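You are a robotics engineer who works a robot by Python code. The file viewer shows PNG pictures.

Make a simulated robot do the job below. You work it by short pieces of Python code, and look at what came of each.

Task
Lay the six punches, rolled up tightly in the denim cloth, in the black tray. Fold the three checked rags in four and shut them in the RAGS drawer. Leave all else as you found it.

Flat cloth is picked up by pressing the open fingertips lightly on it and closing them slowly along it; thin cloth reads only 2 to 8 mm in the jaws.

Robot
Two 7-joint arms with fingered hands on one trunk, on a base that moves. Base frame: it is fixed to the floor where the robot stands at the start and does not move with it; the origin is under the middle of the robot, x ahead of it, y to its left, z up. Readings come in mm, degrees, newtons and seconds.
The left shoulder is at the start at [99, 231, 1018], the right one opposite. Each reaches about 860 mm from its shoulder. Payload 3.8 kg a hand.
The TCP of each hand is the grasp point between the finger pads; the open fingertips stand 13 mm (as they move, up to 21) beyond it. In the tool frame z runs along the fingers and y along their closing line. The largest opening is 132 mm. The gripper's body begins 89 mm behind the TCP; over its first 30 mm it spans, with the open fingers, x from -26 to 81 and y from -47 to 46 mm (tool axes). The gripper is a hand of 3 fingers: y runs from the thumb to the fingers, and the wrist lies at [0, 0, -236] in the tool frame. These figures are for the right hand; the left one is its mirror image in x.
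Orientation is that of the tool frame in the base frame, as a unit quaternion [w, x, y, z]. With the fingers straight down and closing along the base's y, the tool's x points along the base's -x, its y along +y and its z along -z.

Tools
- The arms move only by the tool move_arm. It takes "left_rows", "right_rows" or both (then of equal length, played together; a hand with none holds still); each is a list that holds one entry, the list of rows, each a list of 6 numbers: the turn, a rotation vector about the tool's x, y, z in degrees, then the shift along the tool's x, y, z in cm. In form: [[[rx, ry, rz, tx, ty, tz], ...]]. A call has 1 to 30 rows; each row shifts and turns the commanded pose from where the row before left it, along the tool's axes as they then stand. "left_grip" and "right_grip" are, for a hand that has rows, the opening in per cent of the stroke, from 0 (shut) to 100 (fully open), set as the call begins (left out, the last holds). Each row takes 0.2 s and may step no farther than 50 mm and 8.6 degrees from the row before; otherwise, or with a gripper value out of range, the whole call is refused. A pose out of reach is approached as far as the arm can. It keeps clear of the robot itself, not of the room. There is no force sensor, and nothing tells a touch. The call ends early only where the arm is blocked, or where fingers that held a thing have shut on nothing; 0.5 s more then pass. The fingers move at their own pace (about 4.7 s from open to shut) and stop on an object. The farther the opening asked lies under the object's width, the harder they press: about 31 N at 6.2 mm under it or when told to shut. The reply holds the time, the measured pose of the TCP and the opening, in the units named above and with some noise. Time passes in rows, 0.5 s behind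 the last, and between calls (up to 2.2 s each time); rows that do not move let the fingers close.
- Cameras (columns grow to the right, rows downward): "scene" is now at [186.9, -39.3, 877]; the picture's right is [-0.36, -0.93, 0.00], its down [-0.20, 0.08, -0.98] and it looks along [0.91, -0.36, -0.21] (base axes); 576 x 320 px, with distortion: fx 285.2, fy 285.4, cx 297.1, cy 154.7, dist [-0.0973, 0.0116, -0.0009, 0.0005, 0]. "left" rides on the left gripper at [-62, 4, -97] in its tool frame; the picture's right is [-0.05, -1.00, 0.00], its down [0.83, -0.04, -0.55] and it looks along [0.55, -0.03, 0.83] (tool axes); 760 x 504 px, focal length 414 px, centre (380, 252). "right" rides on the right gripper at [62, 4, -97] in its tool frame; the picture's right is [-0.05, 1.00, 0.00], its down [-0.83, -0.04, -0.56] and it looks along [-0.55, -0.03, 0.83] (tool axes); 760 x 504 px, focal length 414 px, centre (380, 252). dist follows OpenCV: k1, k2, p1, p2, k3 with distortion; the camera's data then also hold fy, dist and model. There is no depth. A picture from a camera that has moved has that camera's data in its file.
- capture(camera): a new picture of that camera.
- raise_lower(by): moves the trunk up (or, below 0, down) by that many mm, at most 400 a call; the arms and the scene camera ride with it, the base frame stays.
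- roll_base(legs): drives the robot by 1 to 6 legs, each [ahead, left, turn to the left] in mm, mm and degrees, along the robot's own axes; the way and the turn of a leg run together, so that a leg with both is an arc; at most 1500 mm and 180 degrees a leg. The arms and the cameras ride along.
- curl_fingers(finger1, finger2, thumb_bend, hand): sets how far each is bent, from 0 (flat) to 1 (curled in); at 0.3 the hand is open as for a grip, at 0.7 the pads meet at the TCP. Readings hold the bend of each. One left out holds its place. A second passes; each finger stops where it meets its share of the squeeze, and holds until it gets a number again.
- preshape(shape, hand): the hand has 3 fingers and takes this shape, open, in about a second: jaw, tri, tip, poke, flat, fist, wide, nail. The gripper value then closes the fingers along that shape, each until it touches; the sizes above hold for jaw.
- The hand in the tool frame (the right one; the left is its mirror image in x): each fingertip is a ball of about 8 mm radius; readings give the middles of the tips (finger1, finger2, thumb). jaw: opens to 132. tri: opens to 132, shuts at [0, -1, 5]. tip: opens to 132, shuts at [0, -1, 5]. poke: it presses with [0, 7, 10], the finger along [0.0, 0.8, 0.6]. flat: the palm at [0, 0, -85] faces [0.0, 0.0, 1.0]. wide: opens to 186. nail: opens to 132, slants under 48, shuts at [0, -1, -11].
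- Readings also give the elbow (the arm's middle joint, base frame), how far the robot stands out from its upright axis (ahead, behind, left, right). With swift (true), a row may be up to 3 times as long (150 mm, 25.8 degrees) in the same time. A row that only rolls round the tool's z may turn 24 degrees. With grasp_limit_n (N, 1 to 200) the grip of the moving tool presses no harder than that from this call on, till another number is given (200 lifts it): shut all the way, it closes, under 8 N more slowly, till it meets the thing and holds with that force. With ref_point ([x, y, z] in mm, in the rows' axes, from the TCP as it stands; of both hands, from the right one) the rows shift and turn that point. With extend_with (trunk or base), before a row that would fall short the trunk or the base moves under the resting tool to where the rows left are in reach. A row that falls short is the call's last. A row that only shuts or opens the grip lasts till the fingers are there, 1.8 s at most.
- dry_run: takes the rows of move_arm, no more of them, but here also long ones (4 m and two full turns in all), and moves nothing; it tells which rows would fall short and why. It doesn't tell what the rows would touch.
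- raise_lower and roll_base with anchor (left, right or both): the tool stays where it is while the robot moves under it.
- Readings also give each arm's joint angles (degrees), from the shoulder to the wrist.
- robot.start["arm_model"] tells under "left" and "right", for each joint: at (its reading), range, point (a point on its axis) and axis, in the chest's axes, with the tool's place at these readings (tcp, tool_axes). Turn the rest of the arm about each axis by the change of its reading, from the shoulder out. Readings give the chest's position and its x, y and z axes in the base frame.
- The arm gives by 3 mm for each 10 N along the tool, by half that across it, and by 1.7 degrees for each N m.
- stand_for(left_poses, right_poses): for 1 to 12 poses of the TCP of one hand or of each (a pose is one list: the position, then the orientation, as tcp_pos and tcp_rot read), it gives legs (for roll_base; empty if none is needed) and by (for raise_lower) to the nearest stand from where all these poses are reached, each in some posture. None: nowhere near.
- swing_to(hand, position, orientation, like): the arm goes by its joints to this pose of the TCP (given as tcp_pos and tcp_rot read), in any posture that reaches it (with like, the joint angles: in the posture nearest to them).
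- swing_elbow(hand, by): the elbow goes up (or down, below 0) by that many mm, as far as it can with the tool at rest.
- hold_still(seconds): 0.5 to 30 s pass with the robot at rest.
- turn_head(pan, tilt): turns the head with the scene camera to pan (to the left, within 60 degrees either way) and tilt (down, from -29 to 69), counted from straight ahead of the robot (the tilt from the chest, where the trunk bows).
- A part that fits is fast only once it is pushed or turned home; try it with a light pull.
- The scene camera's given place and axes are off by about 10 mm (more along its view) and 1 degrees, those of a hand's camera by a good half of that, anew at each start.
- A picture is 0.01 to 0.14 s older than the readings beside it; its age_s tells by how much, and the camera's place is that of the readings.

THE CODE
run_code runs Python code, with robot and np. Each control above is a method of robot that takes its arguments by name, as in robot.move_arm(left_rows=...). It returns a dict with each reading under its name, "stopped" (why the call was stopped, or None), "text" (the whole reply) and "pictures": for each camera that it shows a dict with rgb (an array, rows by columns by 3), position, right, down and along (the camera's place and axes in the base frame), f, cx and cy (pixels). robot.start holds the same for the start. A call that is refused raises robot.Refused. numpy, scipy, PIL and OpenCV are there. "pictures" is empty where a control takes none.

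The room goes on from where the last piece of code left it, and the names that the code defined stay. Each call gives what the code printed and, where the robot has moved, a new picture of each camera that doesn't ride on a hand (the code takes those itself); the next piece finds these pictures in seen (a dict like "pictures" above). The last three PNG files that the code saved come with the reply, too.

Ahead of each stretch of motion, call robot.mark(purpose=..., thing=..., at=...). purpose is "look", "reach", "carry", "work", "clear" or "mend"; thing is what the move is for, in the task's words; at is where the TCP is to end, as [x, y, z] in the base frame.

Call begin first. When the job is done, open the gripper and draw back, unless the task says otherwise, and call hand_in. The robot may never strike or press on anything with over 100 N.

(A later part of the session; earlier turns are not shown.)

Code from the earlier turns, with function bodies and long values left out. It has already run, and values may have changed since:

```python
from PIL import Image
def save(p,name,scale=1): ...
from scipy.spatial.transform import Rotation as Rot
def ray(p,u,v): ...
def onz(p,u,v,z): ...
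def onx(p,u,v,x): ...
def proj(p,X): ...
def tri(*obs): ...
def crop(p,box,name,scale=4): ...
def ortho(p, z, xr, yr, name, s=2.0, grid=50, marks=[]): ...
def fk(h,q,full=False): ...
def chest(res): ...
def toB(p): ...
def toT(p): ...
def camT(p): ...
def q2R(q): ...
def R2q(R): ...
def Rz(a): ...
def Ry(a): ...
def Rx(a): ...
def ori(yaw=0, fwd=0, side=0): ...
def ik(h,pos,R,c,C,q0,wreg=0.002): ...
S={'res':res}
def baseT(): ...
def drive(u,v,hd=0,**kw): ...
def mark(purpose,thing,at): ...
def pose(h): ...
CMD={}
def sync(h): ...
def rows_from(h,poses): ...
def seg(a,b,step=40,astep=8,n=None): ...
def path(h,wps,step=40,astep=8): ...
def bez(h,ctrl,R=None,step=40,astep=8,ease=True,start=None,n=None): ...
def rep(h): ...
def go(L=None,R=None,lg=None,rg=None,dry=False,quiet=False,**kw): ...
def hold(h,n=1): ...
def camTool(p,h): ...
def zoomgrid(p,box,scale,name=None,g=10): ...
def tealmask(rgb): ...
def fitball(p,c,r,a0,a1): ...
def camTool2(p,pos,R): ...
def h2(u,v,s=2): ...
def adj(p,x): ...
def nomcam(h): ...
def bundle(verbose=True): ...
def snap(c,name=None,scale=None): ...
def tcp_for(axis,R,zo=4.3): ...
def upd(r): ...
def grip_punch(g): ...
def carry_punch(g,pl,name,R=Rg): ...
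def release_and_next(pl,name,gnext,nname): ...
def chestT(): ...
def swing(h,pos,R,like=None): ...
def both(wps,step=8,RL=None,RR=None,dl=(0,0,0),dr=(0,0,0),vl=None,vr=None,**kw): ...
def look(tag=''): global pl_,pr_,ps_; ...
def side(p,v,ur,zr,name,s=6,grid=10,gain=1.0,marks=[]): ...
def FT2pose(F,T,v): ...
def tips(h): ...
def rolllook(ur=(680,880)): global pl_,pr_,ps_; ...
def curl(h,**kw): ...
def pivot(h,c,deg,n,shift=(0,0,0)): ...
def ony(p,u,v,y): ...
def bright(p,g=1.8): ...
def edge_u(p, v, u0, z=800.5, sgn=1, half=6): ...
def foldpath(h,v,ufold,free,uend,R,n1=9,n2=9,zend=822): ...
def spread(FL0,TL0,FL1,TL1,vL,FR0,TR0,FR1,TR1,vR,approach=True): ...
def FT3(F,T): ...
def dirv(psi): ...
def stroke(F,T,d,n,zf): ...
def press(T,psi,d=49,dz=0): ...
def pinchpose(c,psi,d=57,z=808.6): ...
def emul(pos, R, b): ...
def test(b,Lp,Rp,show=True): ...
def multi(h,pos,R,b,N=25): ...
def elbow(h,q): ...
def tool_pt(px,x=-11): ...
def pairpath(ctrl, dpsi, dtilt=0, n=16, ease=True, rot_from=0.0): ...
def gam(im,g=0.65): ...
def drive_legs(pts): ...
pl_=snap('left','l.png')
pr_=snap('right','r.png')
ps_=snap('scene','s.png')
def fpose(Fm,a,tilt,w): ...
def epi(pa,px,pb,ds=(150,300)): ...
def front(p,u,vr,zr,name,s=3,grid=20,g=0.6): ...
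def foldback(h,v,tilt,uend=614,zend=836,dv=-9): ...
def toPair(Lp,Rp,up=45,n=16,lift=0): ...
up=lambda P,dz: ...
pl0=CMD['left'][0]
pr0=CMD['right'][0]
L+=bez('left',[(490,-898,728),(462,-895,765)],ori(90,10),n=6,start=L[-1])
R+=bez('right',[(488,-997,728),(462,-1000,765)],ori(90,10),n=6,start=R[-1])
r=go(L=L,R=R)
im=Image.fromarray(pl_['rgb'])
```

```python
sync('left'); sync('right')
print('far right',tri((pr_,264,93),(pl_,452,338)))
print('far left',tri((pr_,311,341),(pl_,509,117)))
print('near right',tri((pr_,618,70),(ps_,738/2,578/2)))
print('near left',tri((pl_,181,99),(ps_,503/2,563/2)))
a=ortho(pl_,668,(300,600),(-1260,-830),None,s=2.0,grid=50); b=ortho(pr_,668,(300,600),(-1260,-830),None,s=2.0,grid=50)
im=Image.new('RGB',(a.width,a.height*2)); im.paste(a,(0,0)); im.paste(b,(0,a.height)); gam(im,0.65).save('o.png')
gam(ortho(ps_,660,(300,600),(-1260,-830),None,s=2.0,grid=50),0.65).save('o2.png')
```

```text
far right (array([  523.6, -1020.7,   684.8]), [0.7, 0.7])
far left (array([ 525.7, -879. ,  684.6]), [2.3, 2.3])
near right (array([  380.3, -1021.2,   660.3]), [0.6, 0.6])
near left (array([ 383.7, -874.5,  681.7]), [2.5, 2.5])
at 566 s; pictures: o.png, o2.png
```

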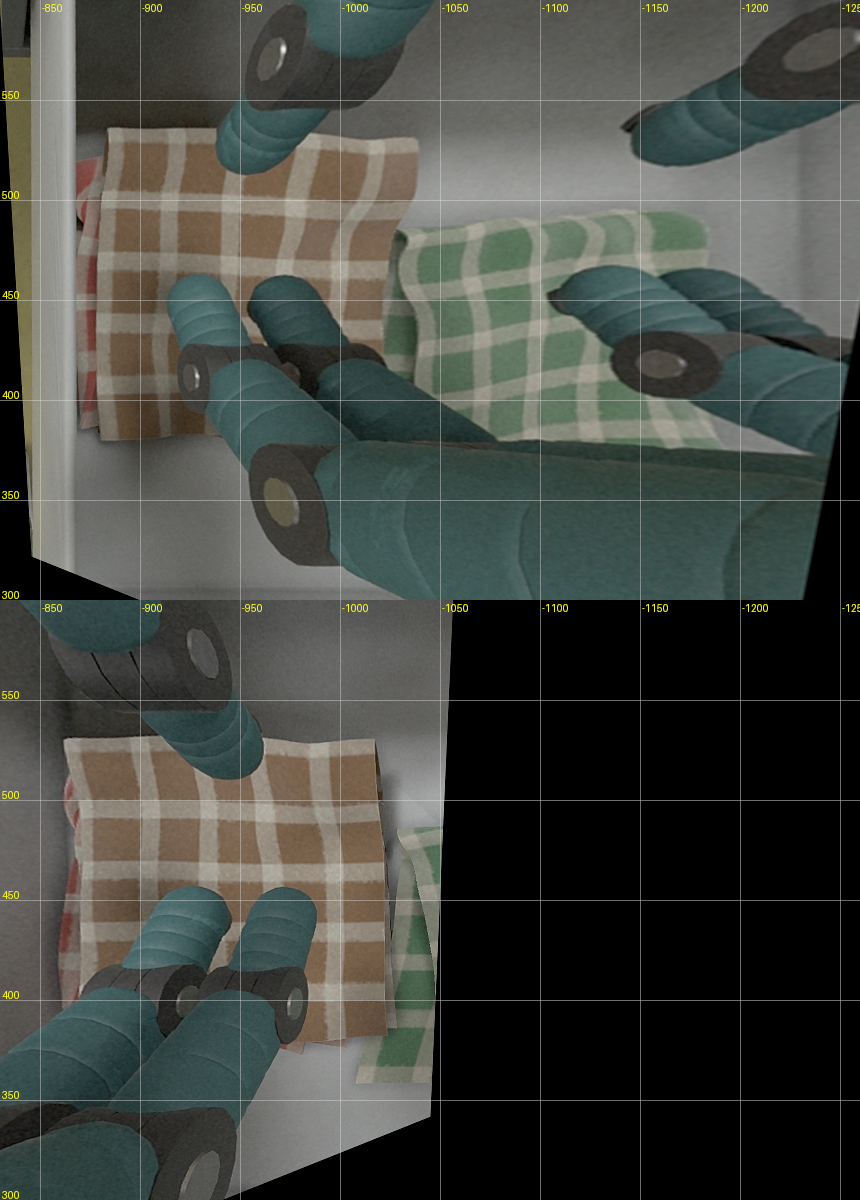

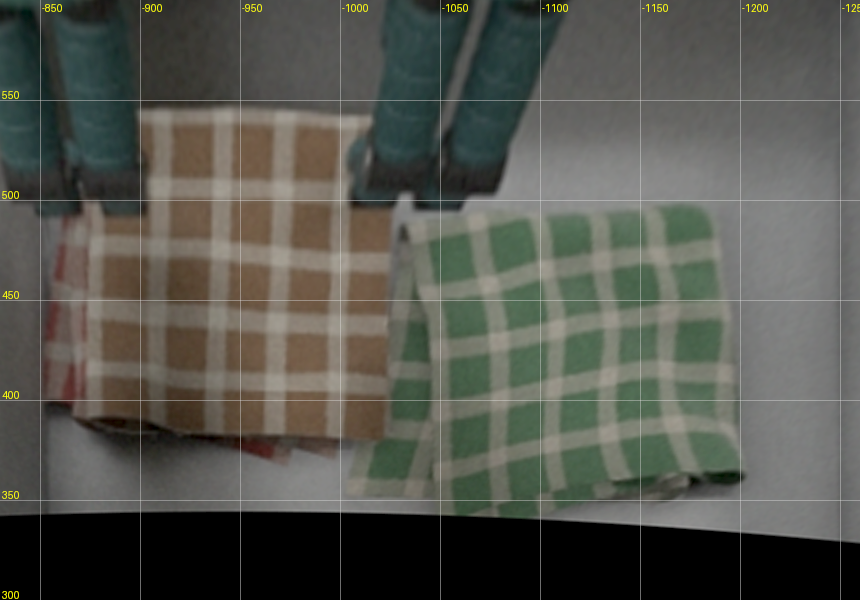

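```python
mark('work','brown checked rag',(494,-903,680))
Rp_=ori(90,3)
L=bez('left',[(490,-900,740),(494,-903,715),(494,-903,683)],Rp_,n=8); R=bez('right',[(490,-1000,740),(494,-1000,715),(494,-1000,683)],Rp_,n=8)
for X in (L,R): print([ (np.round(p+Rm@np.array([0,-47,-115])).tolist(), np.round(p+Rm@np.array([0,-58,-45])).tolist()) for p,Rm in X[1::2]])
r=go(L=L,R=R); print(r['stopped'])
print(tips('left'),tips('right'))
look()
im=Image.fromarray(pr_['rgb']); gam(im,0.65).save('r.png')
im=Image.fromarray(pl_['rgb']); gam(im,0.65).save('l.png')
```

```text
[([511.0, -896.0, 874.0], [529.0, -896.0, 805.0]), ([525.0, -900.0, 848.0], [542.0, -900.0, 779.0]), ([533.0, -902.0, 819.0], [548.0, -903.0, 750.0]), ([535.0, -903.0, 800.0], [550.0, -903.0, 731.0])]
[([511.0, -999.0, 873.0], [530.0, -1000.0, 805.0]), ([525.0, -1000.0, 847.0], [542.0, -1000.0, 779.0]), ([533.0, -1000.0, 819.0], [548.0, -1000.0, 750.0]), ([535.0, -1000.0, 800.0], [550.0, -1000.0, 731.0])]
left at [ 494.3 -904.5  683.1] err [ 0.3 -1.5  0.1] rot err [-0.2 -0.3  0.2] w 26.0 q [87, 19, -116, 72, -90, 44, 75]
right at [  494.  -1000.4   683.9] err [-0.  -0.4  0.9] rot err [ 0.  -0.4  0.3] w 23.9 q [70, 27, -89, 76, -112, 63, 70]
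None
[[ 473.7 -892.1  677.2]
 [ 474.  -916.8  677. ]
 [ 515.9 -904.6  680.4]] [[  473.2 -1012.9   678.6]
 [  474.8  -988.6   677.9]
 [  516.6 -1000.3   680.8]]
at 569 s; pictures: scene, s.png, r.png, l.png
```

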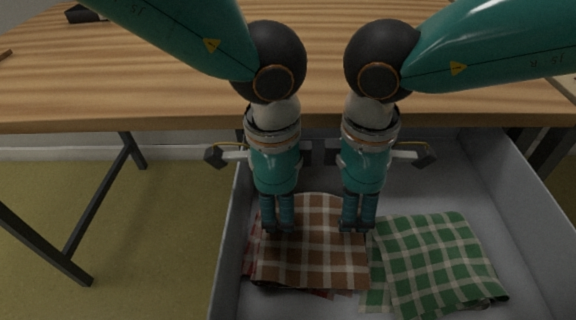

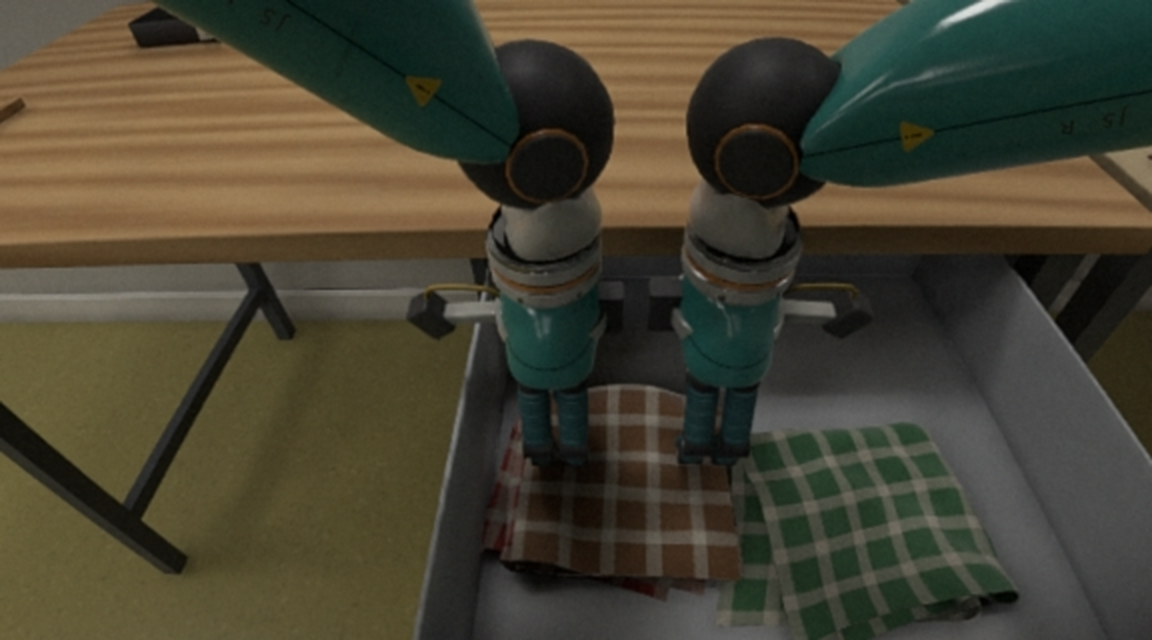

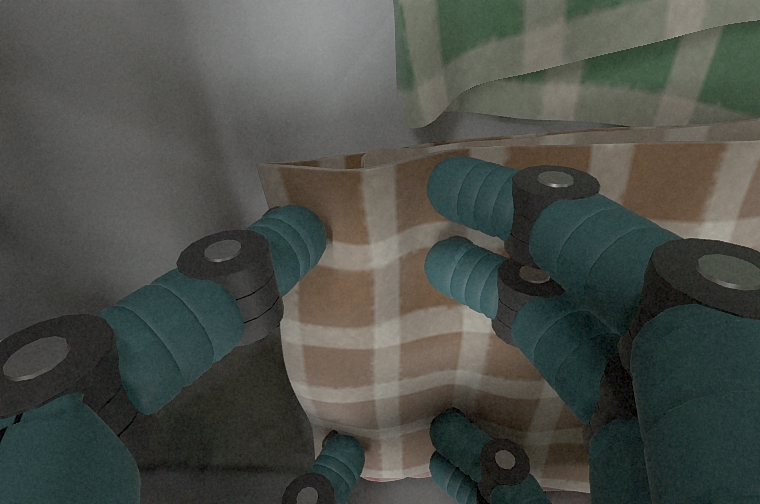

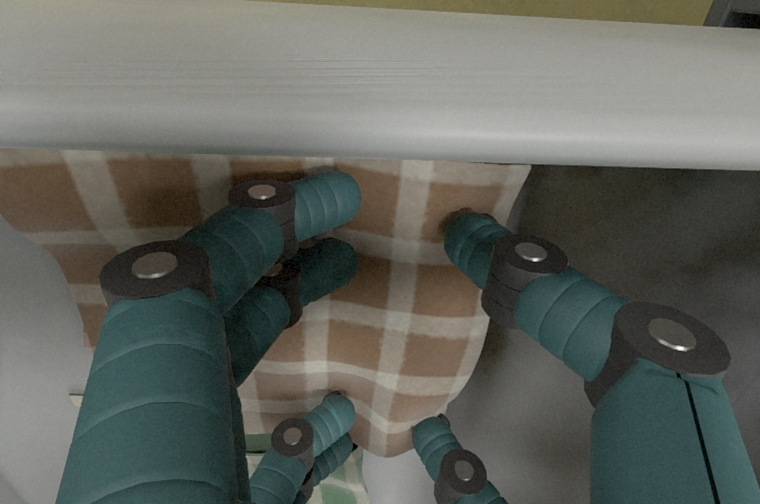

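```python
L=bez('left',[(494,-904,676)],ori(90,0),n=3,ease=False); R=bez('right',[(494,-1000,676)],ori(90,0),n=3,ease=False)
r=go(L=L,R=R); print(r['stopped'])
print(tips('left'),tips('right'))
```

```text
left at [ 494.3 -904.6  677.3] err [ 0.3 -0.6  1.3] rot err [-0.1 -0.1 -0.2] w 26.3 q [85, 18, -114, 67, -85, 47, 67]
right at [ 493.  -999.9  678.1] err [-1.   0.1  2.1] rot err [ 0.  -0.3  0.4] w 21.3 q [69, 25, -88, 71, -108, 64, 65]
None
[[ 474.3 -892.6  672.8]
 [ 473.5 -916.8  672.3]
 [ 516.4 -904.7  673.3]] [[  479.1 -1011.8   674.3]
 [  477.1  -987.1   673.7]
 [  508.4  -999.7   676.6]]
at 570 s; pictures: scene
```

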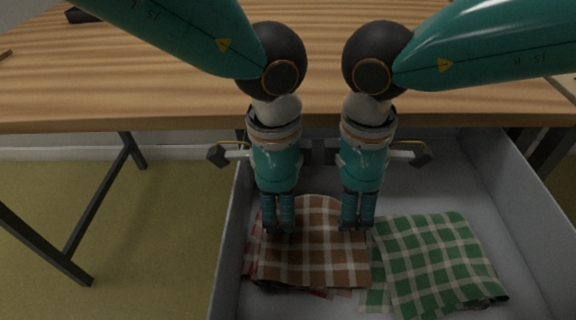

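```python
look()
im=Image.fromarray(pr_['rgb']); gam(im,0.65).save('r.png')
print([l for l in S['res']['text'].split('\n') if 'right_' in l or 'left_' in l])
r=robot.capture(camera='right'); print(r['text'][:1200])
```

```text
['left_tcp_pos: [392.0, -953.4, 677.3]', 'left_tcp_rot: [0.0, -0.666, 0.746, -0.001]', 'left_width: 26.3', 'left_shape: jaw', 'left_bend: [0.63, 0.62, 0.62]', 'left_fingertips: [[-12.0, 20.0, 4.5], [12.2, 20.7, 5.0], [0.0, -22.1, 4.0]]', 'left_joint angles: [85.0, 18.1, -114.2, 67.4, -84.7, 47.1, 67.0]', 'left_elbow: [299.9, -749.8, 1113.0]', 'right_tcp_pos: [380.3, -1048.0, 678.1]', 'right_tcp_rot: [0.002, -0.67, 0.743, -0.002]', 'right_width: 21.3', 'right_shape: jaw', 'right_bend: [0.67, 0.66, 0.64]', 'right_fingertips: [[11.8, 14.0, 3.7], [-12.9, 15.8, 4.3], [-0.1, -15.4, 1.6]]', 'right_joint angles: [69.3, 25.1, -87.9, 71.3, -108.3, 64.1, 64.9]', 'right_elbow: [218.9, -1260.1, 1050.9]']
taken
at 570 s; pictures: l.png, s.png, r.png
```

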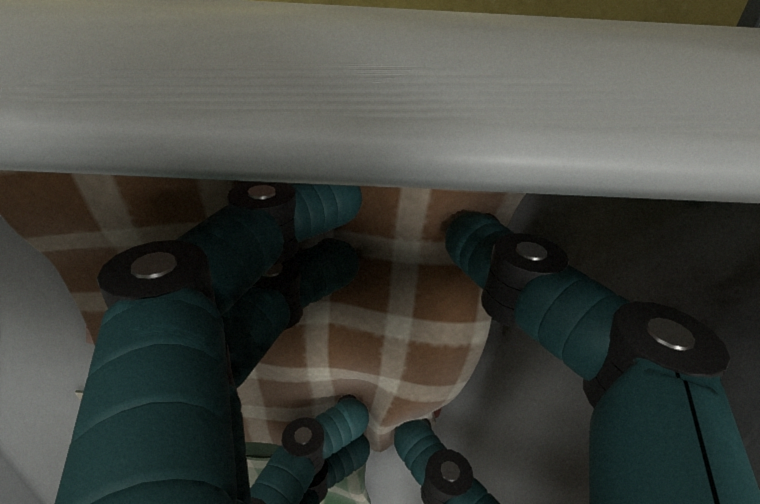

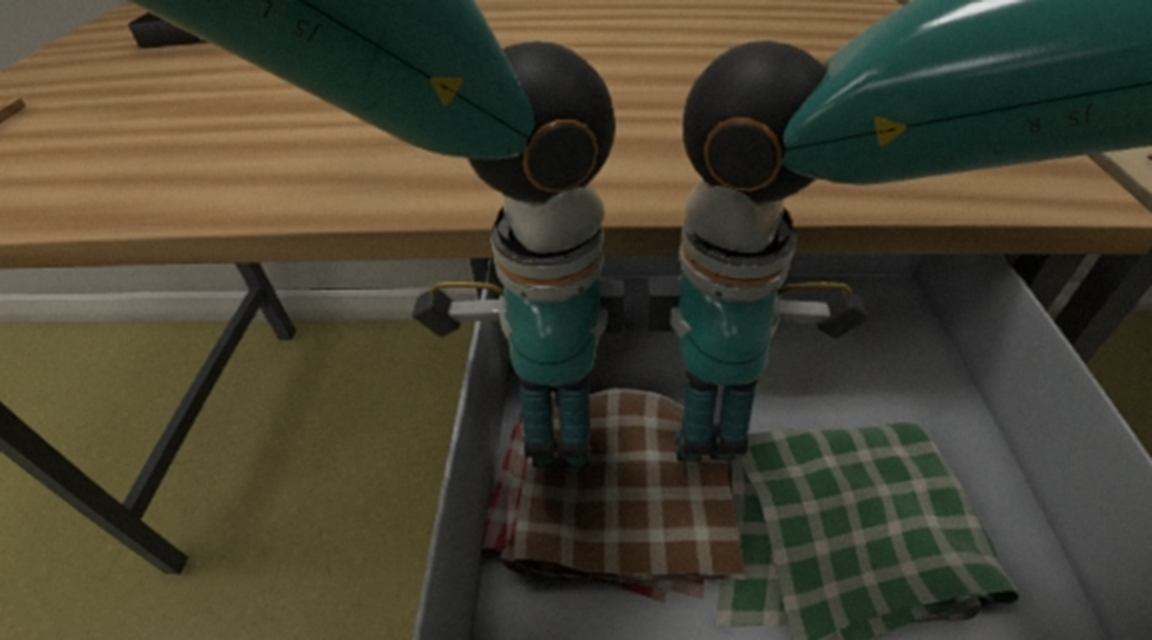

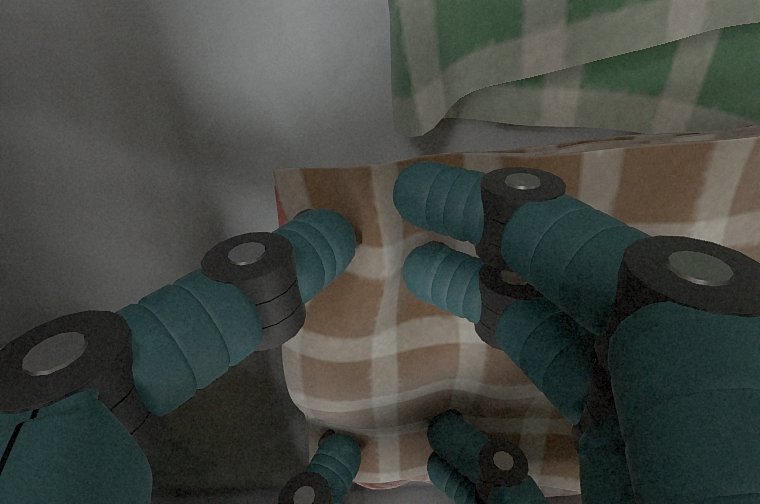

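```python
mark('clear','brown checked rag',(440,-1030,790))
L=[(CMD['left'][0]+np.array([0,0,1.5]),CMD['left'][1])]*2; R=[(CMD['right'][0]+np.array([0,0,2]),CMD['right'][1])]*2
L+=bez('left',[(494,-904,730),(480,-895,765),(440,-880,800)],ori(90,5),n=8,start=L[-1]); R+=bez('right',[(494,-1000,730),(480,-1020,765),(440,-1050,800)],ori(75,5),n=8,start=R[-1])
r=go(L=L,R=R,lg=30,rg=32); print(r['stopped'])
look()
im=Image.fromarray(pr_['rgb']); gam(im,0.65).save('r.png')
im=Image.fromarray(pl_['rgb']); gam(im,0.65).save('l.png')
```

```text
left at [ 440.1 -880.   799.4] err [ 0.1 -0.  -0.6] rot err [-0.2 -0.2 -0.2] w 30.2 q [103, 33, -118, 105, -97, 46, 94]
right at [  439.5 -1050.1   800.8] err [-0.5 -0.1  0.8] rot err [-0.3 -0.3  0.2] w 31.7 q [74, 46, -85, 110, -113, 74, 98]
None
at 572 s; pictures: scene, s.png, r.png, l.png
```

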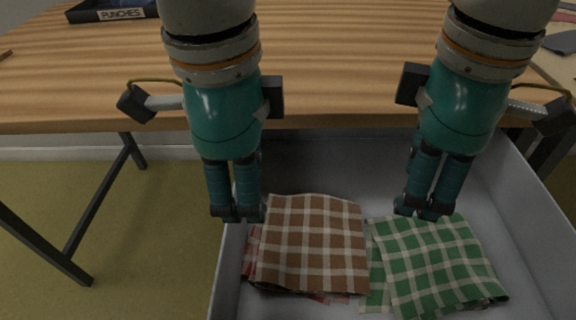

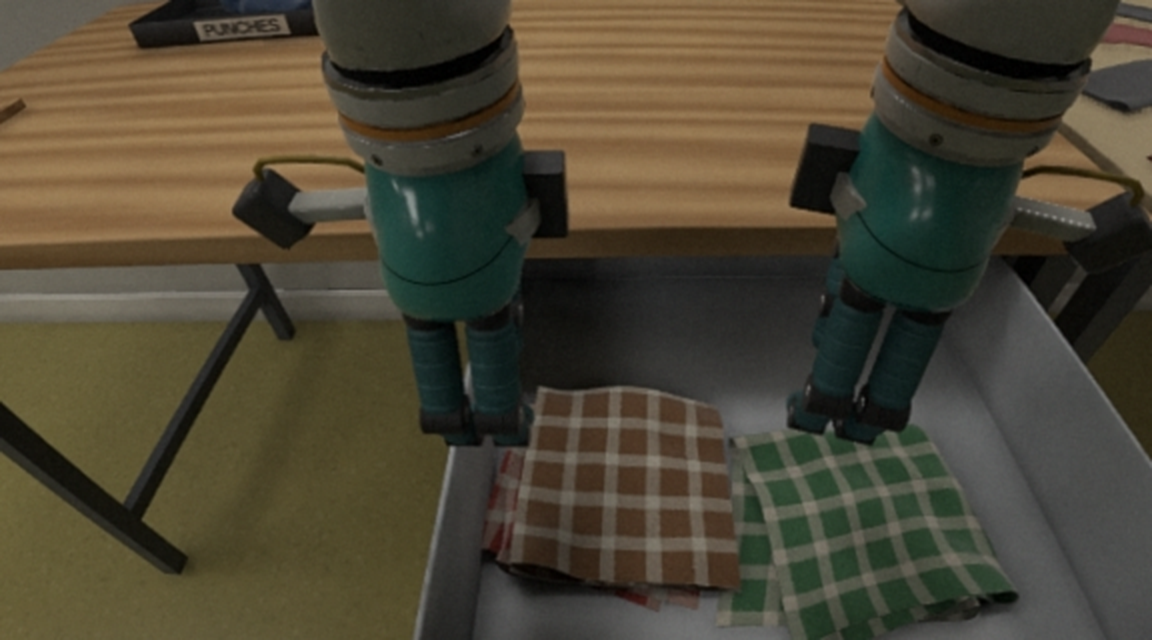

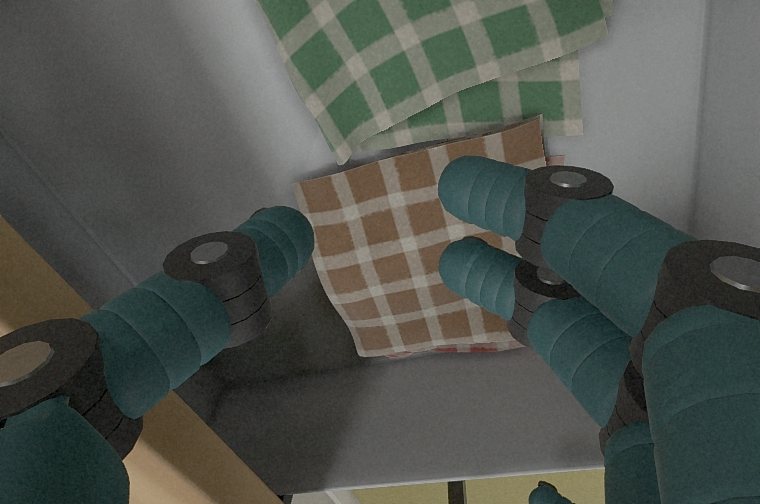

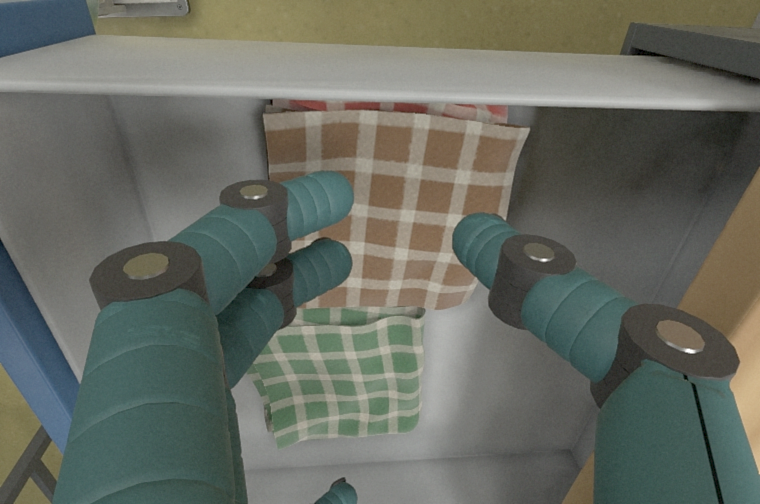

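```python
a=ortho(ps_,658,(320,540),(-1240,-960),None,s=3.0,grid=50); b=ortho(pl_,658,(320,540),(-1240,-960),None,s=3.0,grid=50); c=ortho(pr_,658,(320,540),(-1240,-960),None,s=3.0,grid=50)
gam(a,0.65).save('o.png'); gam(b,0.65).save('o2.png'); gam(c,0.65).save('o3.png')
```

```text
at 572 s; pictures: o.png, o2.png, o3.png
```

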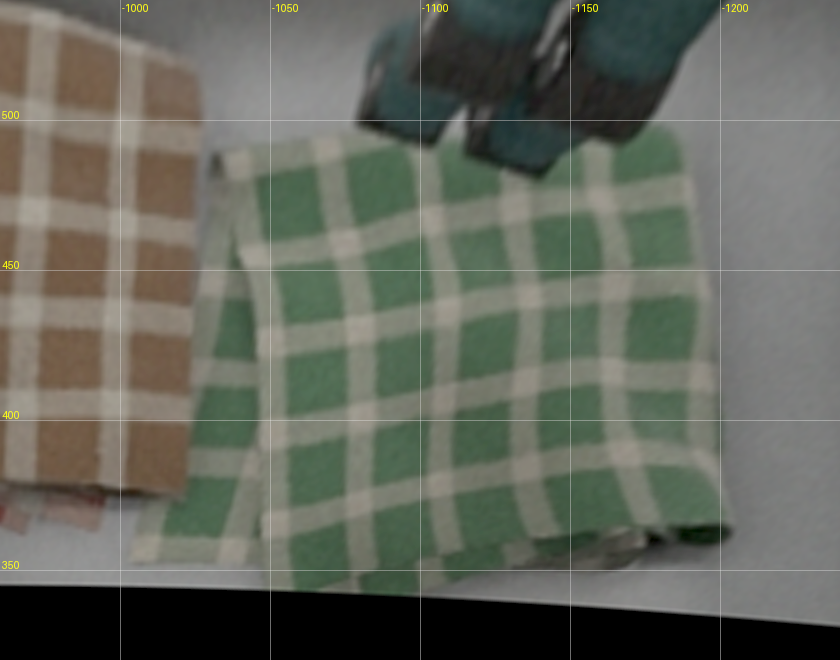

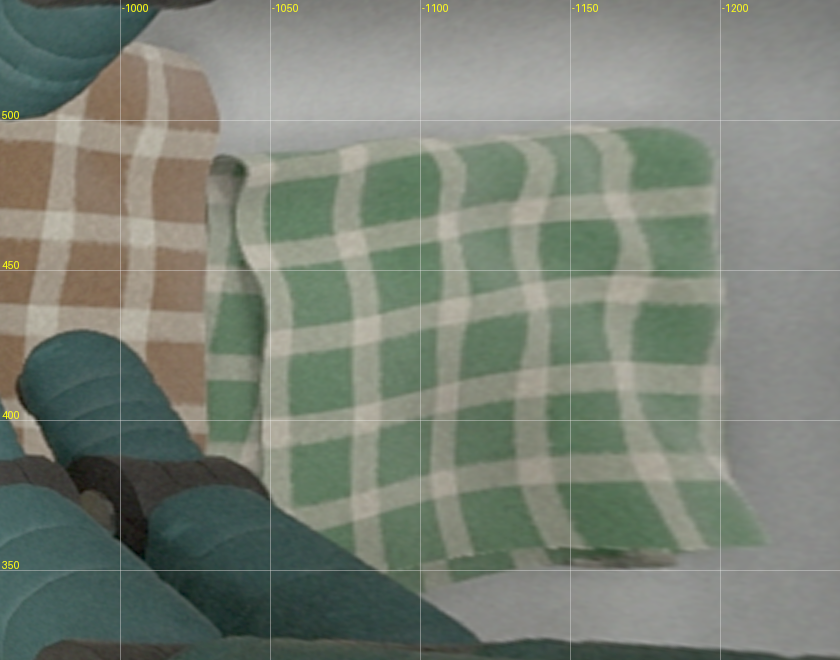

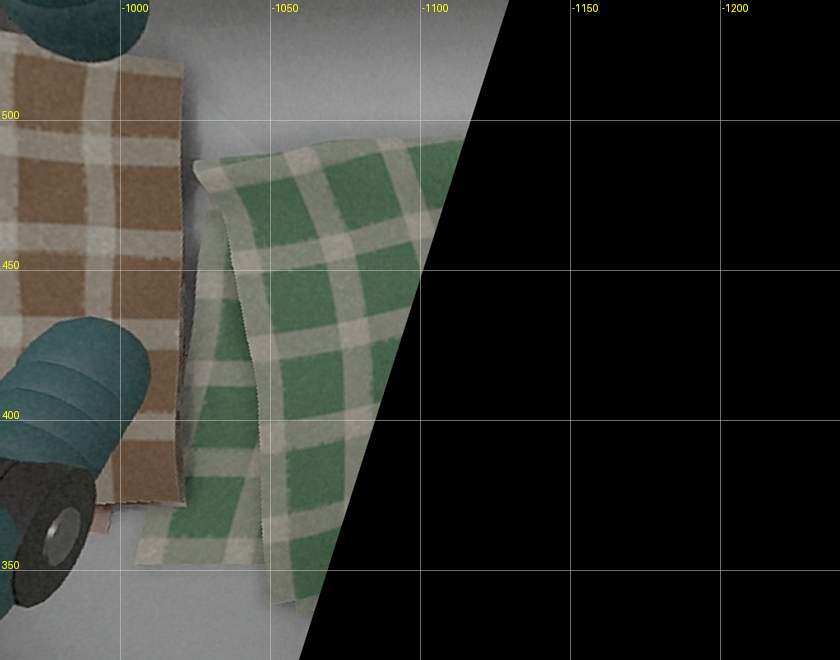

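```python
Tt=np.array([359,-1013,662.5]); Pt=FT3(Tt+np.array([0,-62,20]),Tt)
print(Pt)
mark('reach','green checked rag',Pt[0])
n=18
R=bez('right',[(400,-1050,800),(359,-1044,790),Pt[0]+np.array([0,0,28])],Pt[1],n=n)
L=bez('left',[(420,-850,860),(350,-720,890)],ori(90,10),n=n)
go(L=L,R=R,dry=True)
for p,Rm in R[2::3]: print(np.round(p), np.round(p+Rm@np.array([-48,0,-110])), np.round(p+Rm@np.array([0,65,-45])), np.round(p+Rm@np.array([0,-65,-45])))
```

```text
(array([  359. , -1042.7,   677.4]), array([[ 1. , -0. , -0. ],
       [-0. , -0.9, -0.3],
       [ 0. ,  0.3, -0.9]]))
every row is in reach
left fingertips at the last pose, as now bent (base frame): [[249.0, -740.0, 880.0], [246.0, -764.0, 880.0], [293.0, -757.0, 890.0]]
right fingertips at the last pose, as now bent (base frame): [[251.0, -1101.0, 709.0], [227.0, -1099.0, 709.0], [244.0, -1054.0, 694.0]]
[  423. -1050.   799.] [ 420. -999.  908.] [  356. -1045.   841.] [  486. -1052.   847.]
[  399. -1048.   793.] [ 386. -994.  900.] [  336. -1062.   840.] [  461. -1028.   837.]
[  376. -1046.   775.] [ 351. -992.  879.] [  326. -1078.   827.] [  429. -1001.   811.]
[  363. -1044.   747.] [ 327. -995.  851.] [  332. -1088.   805.] [ 399. -980.  777.]
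[  360. -1043.   722.] [  315. -1001.   826.] [  347. -1091.   784.] [ 375. -969.  747.]
[  359. -1043.   705.] [  311. -1007.   809.] [  359. -1089.   769.] [ 359. -967.  727.]
at 572 s; pictures: scene
```

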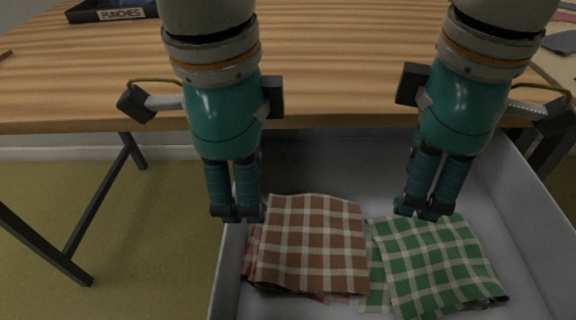

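```python
r=go(L=L,R=R,rg=48,grasp_limit_n=200); print(r['stopped'])
look()
print(tips('right'))
gam(Image.fromarray(pr_['rgb']),0.65).save('r.png')
gam(ortho(pr_,654,(300,480),(-1200,-960),None,s=3.5,grid=50,marks=[tips('right')[2]]),0.65).save('o.png')
```

```text
left at [ 349.6 -720.3  889.1] err [-0.4 -0.3 -0.9] rot err [-0.1 -0.4 -0.1] w 30.4 q [112, 70, -127, 143, -118, 52, 100]
right at [  358.7 -1043.5   705.5] err [-0.3 -0.8  0.1] rot err [-0.1 -0.3 -0.1] w 47.8 q [79, 25, -107, 99, -111, 77, 9]
None
[[  370.4 -1075.6   711.5]
 [  346.5 -1075.2   711.1]
 [  359.2 -1013.3   690.9]]
at 577 s; pictures: scene, s.png, r.png, o.png
```

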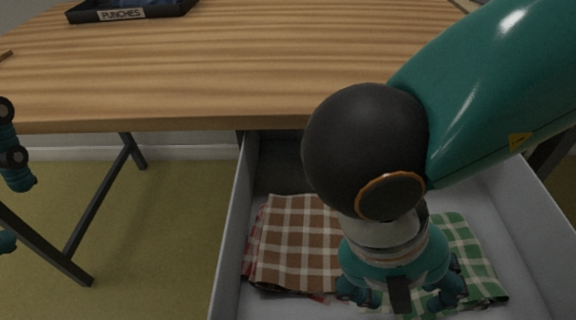

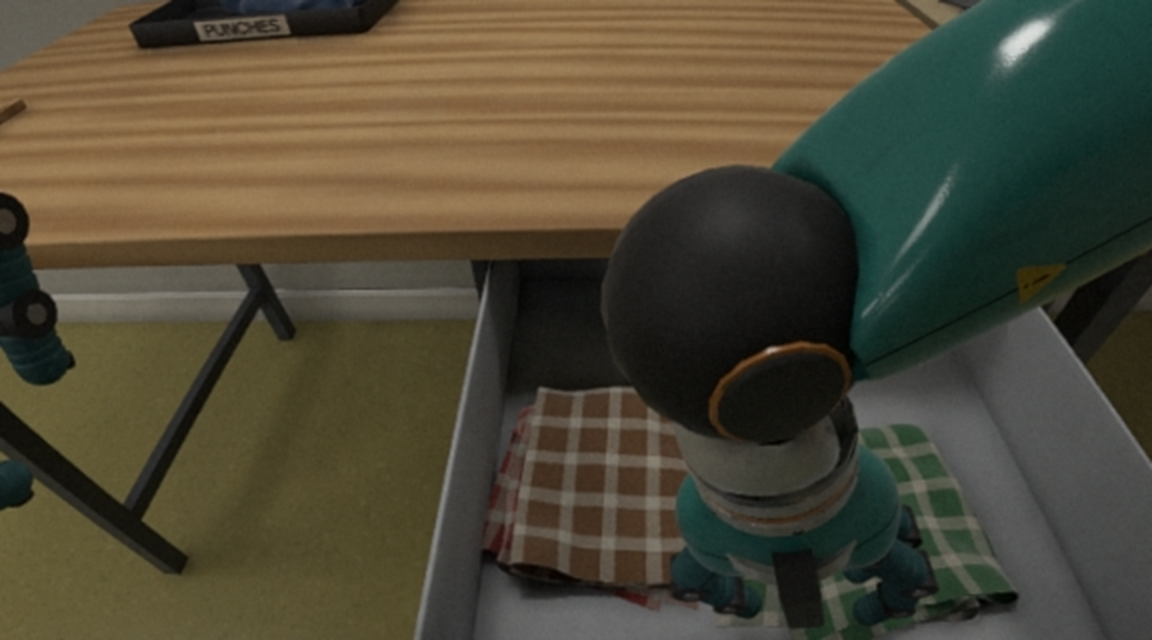

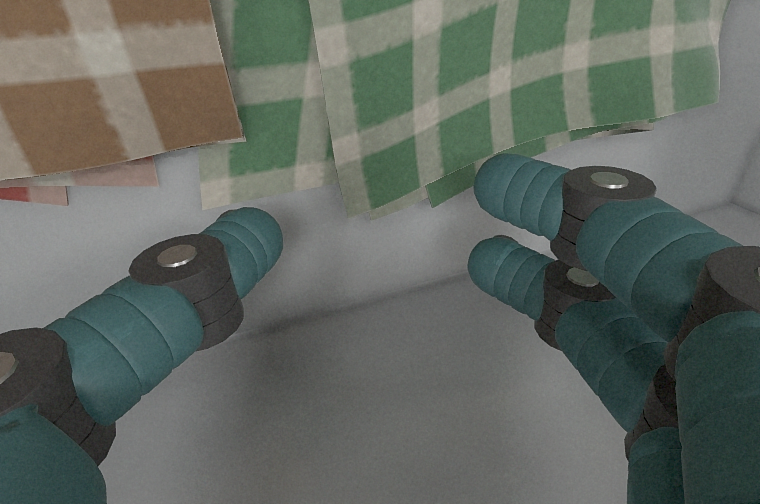

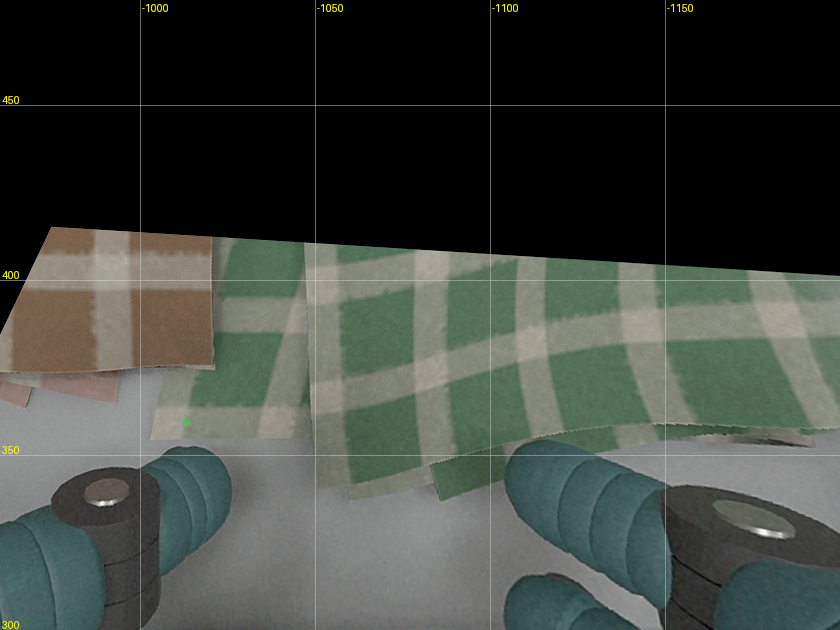

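```python
mark('work','green checked rag',(360,-1072,677))
P1=Pt[0]+np.array([1.5,2,0])
r=go(R=bez('right',[P1],n=5)); print(r['stopped'],tips('right'))
```

```text
right at [  360.2 -1039.9   680.1] err [-0.3  0.9  2.7] rot err [ 0.1 -0.4 -0. ] w 46.8 q [76, 22, -108, 94, -112, 75, 8]
None [[  371.9 -1071.9   686. ]
 [  348.  -1071.6   685.6]
 [  360.7 -1011.2   666.5]]
at 578 s; pictures: scene
```

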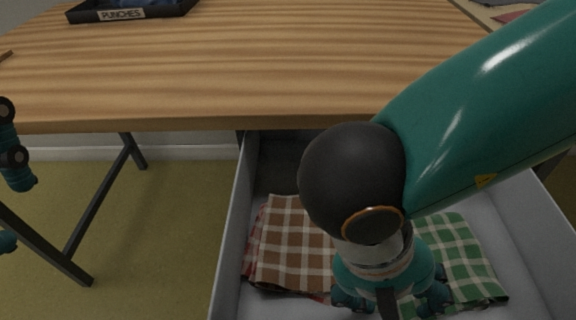

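```python
r=go(R=bez('right',[P1+np.array([0,-3,1.6]),P1+np.array([-3,-32,1.2])],n=7)); print(r['stopped'],tips('right'))
look()
gam(Image.fromarray(pr_['rgb']),0.65).save('r.png')
gam(ortho(pr_,654,(300,480),(-1200,-960),None,s=3.5,grid=50,marks=[tips('right')[2]]),0.65).save('o.png')
```

```text
right at [  357.1 -1071.6   681.7] err [-0.4  1.2  3.1] rot err [ 0.5 -0.5 -0. ] w 47.6 q [77, 28, -110, 99, -114, 73, 9]
None [[  368.9 -1103.7   687.5]
 [  345.  -1103.3   686.9]
 [  356.8 -1040.8   665.6]]
at 580 s; pictures: scene, s.png, r.png, o.png
```

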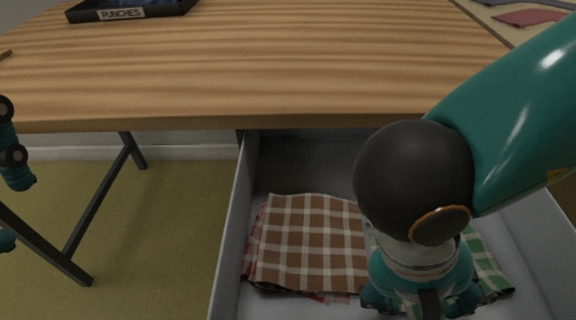

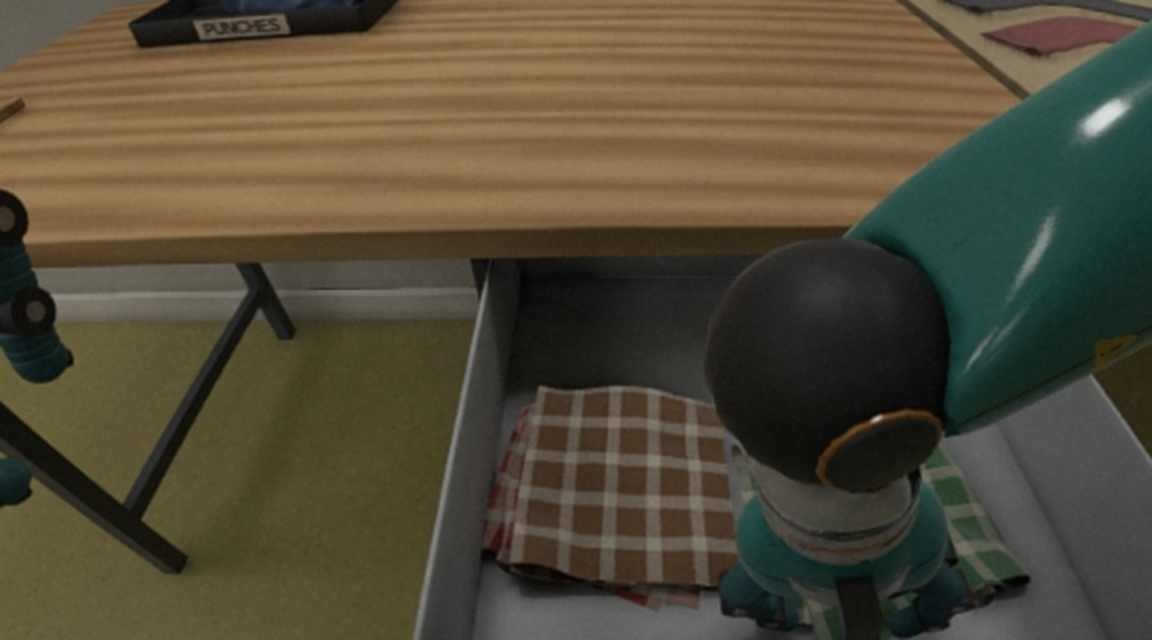

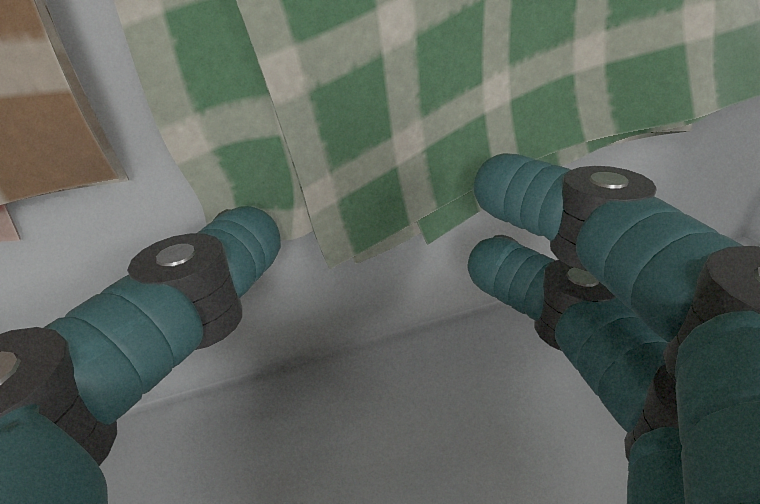

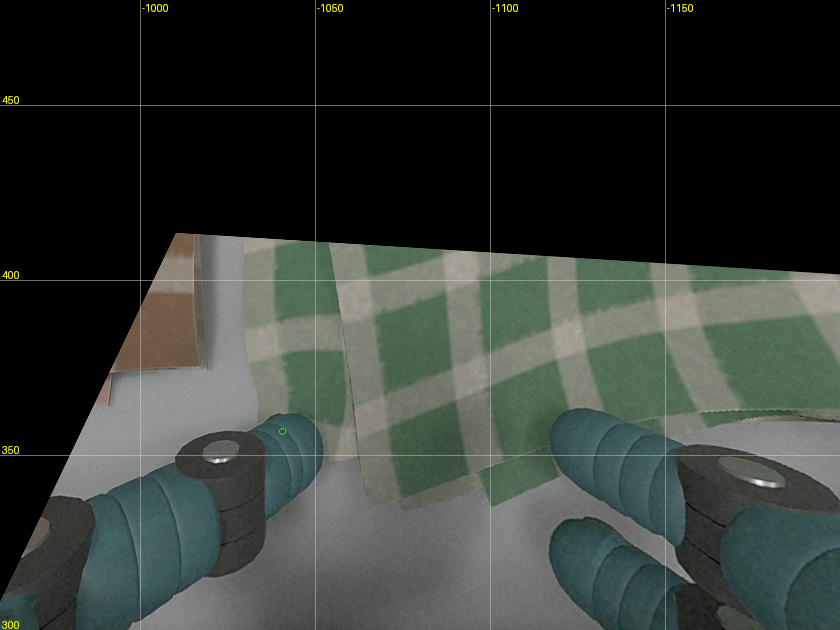

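```python
print([l for l in S['res']['text'].split('\n') if 'right_bend' in l or 'right_fingertips' in l])
w=47.6
t=np.array([0,-(w/2+8.9),4.3]); f=np.array([12,w/2+8.3,5])
Tw=np.array([357,-1042,663.6]); dF=np.array([-15.5,-64,0.3]); dF=dF/np.linalg.norm(dF)
def frame(a,b):
    a=a/np.linalg.norm(a); b=b-a*(a@b); b/=np.linalg.norm(b); return np.stack([a,b,np.cross(a,b)],1)
R1=frame(dF,np.array([0,0,-1.]))@frame(f-t,np.array([0,0,1.])).T
cands=[Rot.from_rotvec(dF*np.radians(s)).as_matrix()@R1 for s in (20,-20)]
R1=min(cands,key=lambda M:M[0,2])
print(np.round(R1,2))
Ra=CMD['right'][1]; Ta=CMD['right'][0]+Ra@t; rv=Rot.from_matrix(Ra.T@R1).as_rotvec(); print(np.degrees(np.linalg.norm(rv)),Ta)
# yaw and lean first, come down with the fingers last
Rmid=Rot.from_rotvec(np.cross(dF,[0,0,1.])*np.radians(14)).as_matrix()@R1
rows=[]
for (A,B,Ta_,Tb_,n) in ((Ra,Rmid,Ta,Tw+[0,0,0.4],5),(Rmid,R1,Tw+[0,0,0.4],Tw,3)):
    rv=Rot.from_matrix(A.T@B).as_rotvec()
    for k in range(1,n+1):
        Rk=A@Rot.from_rotvec(rv*k/n).as_matrix(); Tk=Ta_+(Tb_-Ta_)*k/n; rows.append((Tk-Rk@t,Rk))
for p,Rm in rows: print(np.round(p+Rm@f),np.round(p+Rm@(f*[-1,1,1])),'kn',np.round(p+Rm@np.array([-23,65,-45])),'plate',np.round(p+Rm@np.array([-48,12,-89])),'cam',np.round(p+Rm@np.array([85,4,-90])))
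go(R=rows,dry=True)
```

```text
['right_bend: [0.55, 0.55, 0.56]', 'right_fingertips: [[11.8, 32.2, 4.9], [-12.1, 31.8, 5.1], [-0.5, -34.3, 5.4]]']
[[ 0.9 -0.4 -0.3]
 [-0.4 -0.9  0.1]
 [-0.3  0.1 -0.9]]
36.289484496638124 [  357.5 -1043.3   663.8]
[  364. -1106.   683.] [  340. -1103.   684.] kn [  331. -1118.   743.] plate [  314. -1052.   769.] cam [  447. -1057.   760.]
[  359. -1106.   682.] [  335. -1101.   685.] kn [  328. -1116.   743.] plate [  319. -1049.   771.] cam [  450. -1068.   755.]
[  353. -1106.   681.] [  331. -1099.   685.] kn [  325. -1114.   744.] plate [  325. -1047.   773.] cam [  452. -1078.   749.]
[  348. -1105.   680.] [  326. -1096.   686.] kn [  322. -1111.   745.] plate [  330. -1045.   775.] cam [  452. -1089.   743.]
[  342. -1104.   680.] [  322. -1093.   687.] kn [  320. -1109.   746.] plate [  336. -1044.   776.] cam [  451. -1099.   737.]
[  342. -1105.   675.] [  321. -1094.   682.] kn [  318. -1115.   739.] plate [  334. -1053.   775.] cam [  449. -1105.   734.]
[  342. -1106.   669.] [  321. -1096.   677.] kn [  317. -1120.   732.] plate [  332. -1062.   773.] cam [  448. -1110.   731.]
[  341. -1106.   664.] [  321. -1097.   672.] kn [  315. -1126.   725.] plate [  330. -1070.   771.] cam [  447. -1116.   727.]
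every row is in reach
right fingertips at the last pose, as now bent (base frame): [[217.0, -1138.0, 665.0], [198.0, -1126.0, 673.0], [240.0, -1075.0, 664.0]]
at 580 s; pictures: scene
```

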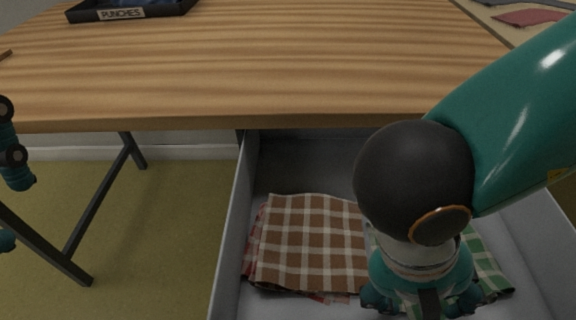

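```python
Rmid=Rot.from_rotvec(np.cross(dF,[0,0,1.])*np.radians(19)).as_matrix()@R1
rows=[]
for (A,B,Ta_,Tb_,n) in ((Ra,Rmid,Ta,Tw+[0,-1,0.8],5),(Rmid,R1,Tw+[0,-1,0.8],Tw,4)):
    rv=Rot.from_matrix(A.T@B).as_rotvec()
    for k in range(1,n+1):
        Rk=A@Rot.from_rotvec(rv*k/n).as_matrix(); Tk=Ta_+(Tb_-Ta_)*k/n; rows.append((Tk-Rk@t,Rk))
r=go(R=rows); print(r['stopped'],tips('right'))
look()
gam(Image.fromarray(pr_['rgb']),0.65).save('r.png')
gam(ortho(pr_,657,(300,440),(-1200,-960),None,s=3.5,grid=50,marks=list(tips('right'))),0.65).save('o.png')
```

```text
right at [  345.2 -1073.2   672.5] err [-0.4 -1.   2.4] rot err [-0.1 -0.2  0.3] w 46.8 q [66, 41, -96, 92, -92, 61, -3]
None [[  341.1 -1107.1   666.4]
 [  320.7 -1097.3   674.1]
 [  356.7 -1043.6   666.2]]
at 582 s; pictures: scene, s.png, r.png, o.png
```

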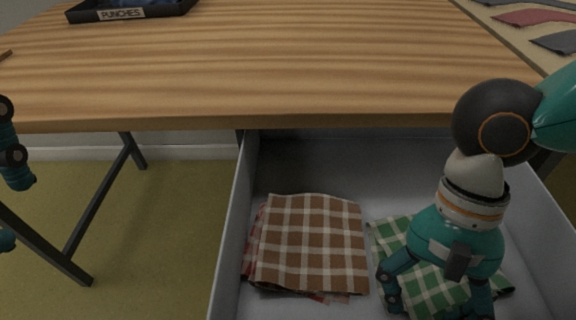

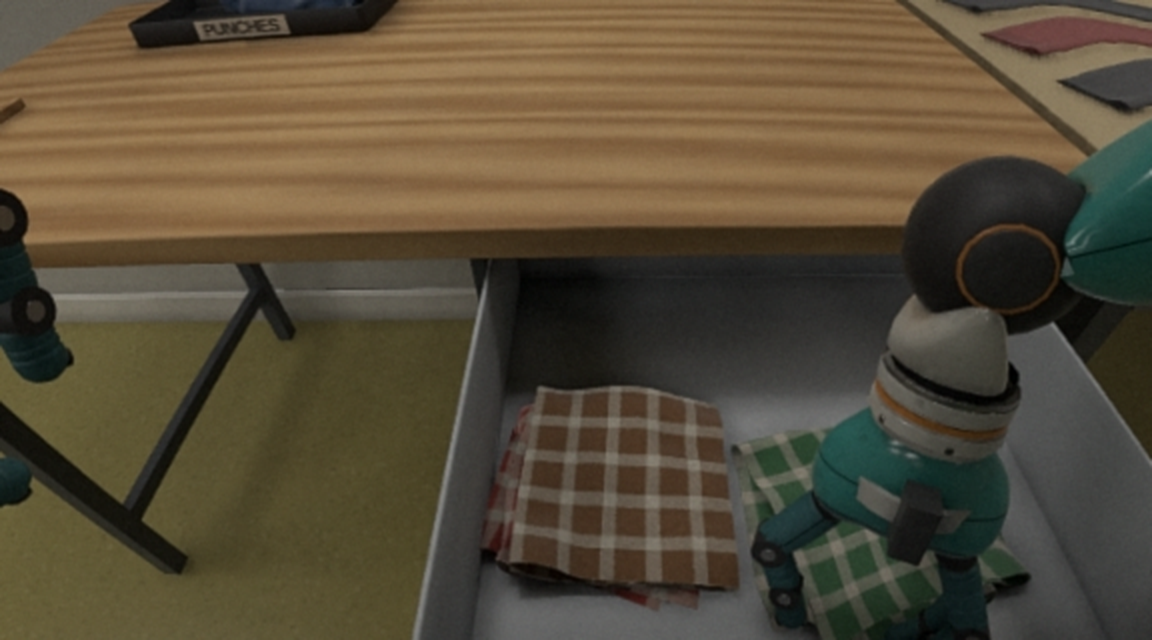

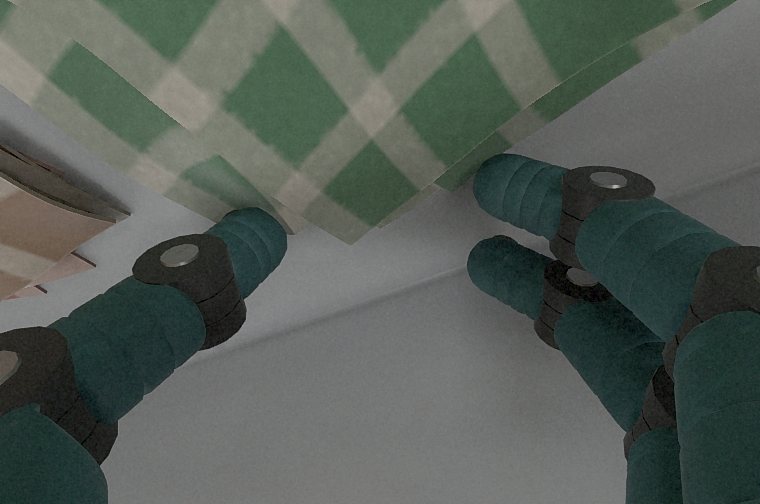

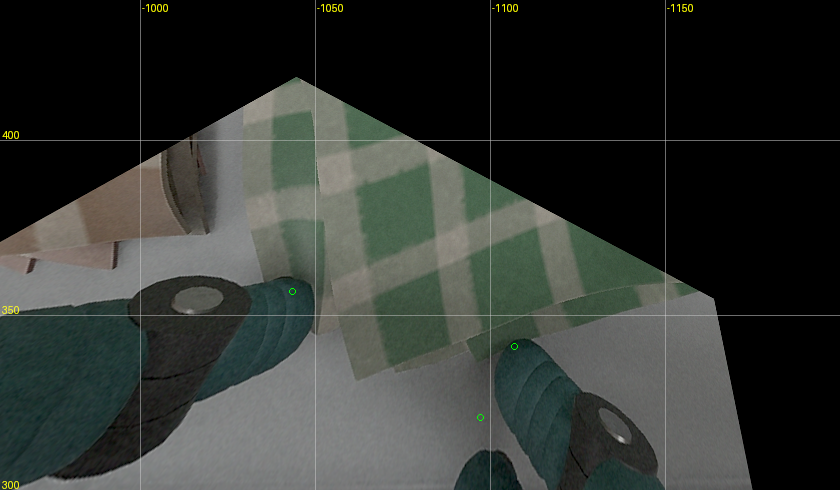

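```python
r=upd(robot.curl_fingers(finger1=0.69,hand='right')); print(r['stopped'],tips('right')); rep('right')
look()
gam(Image.fromarray(pr_['rgb']),0.65).save('r.png')
gam(ortho(pr_,657,(300,440),(-1200,-960),None,s=3.5,grid=50,marks=list(tips('right'))),0.65).save('o.png')
```

```text
None [[  342.3 -1102.5   665.6]
 [  320.5 -1099.7   677.6]
 [  357.2 -1042.8   666.9]]
right at [  345.1 -1075.7   675.2] err [-0.4 -3.5  5.1] rot err [-1.5  0.2 -0. ] w 46.5 q [66, 40, -96, 92, -92, 62, -2]
at 583 s; pictures: scene, s.png, r.png, o.png
```

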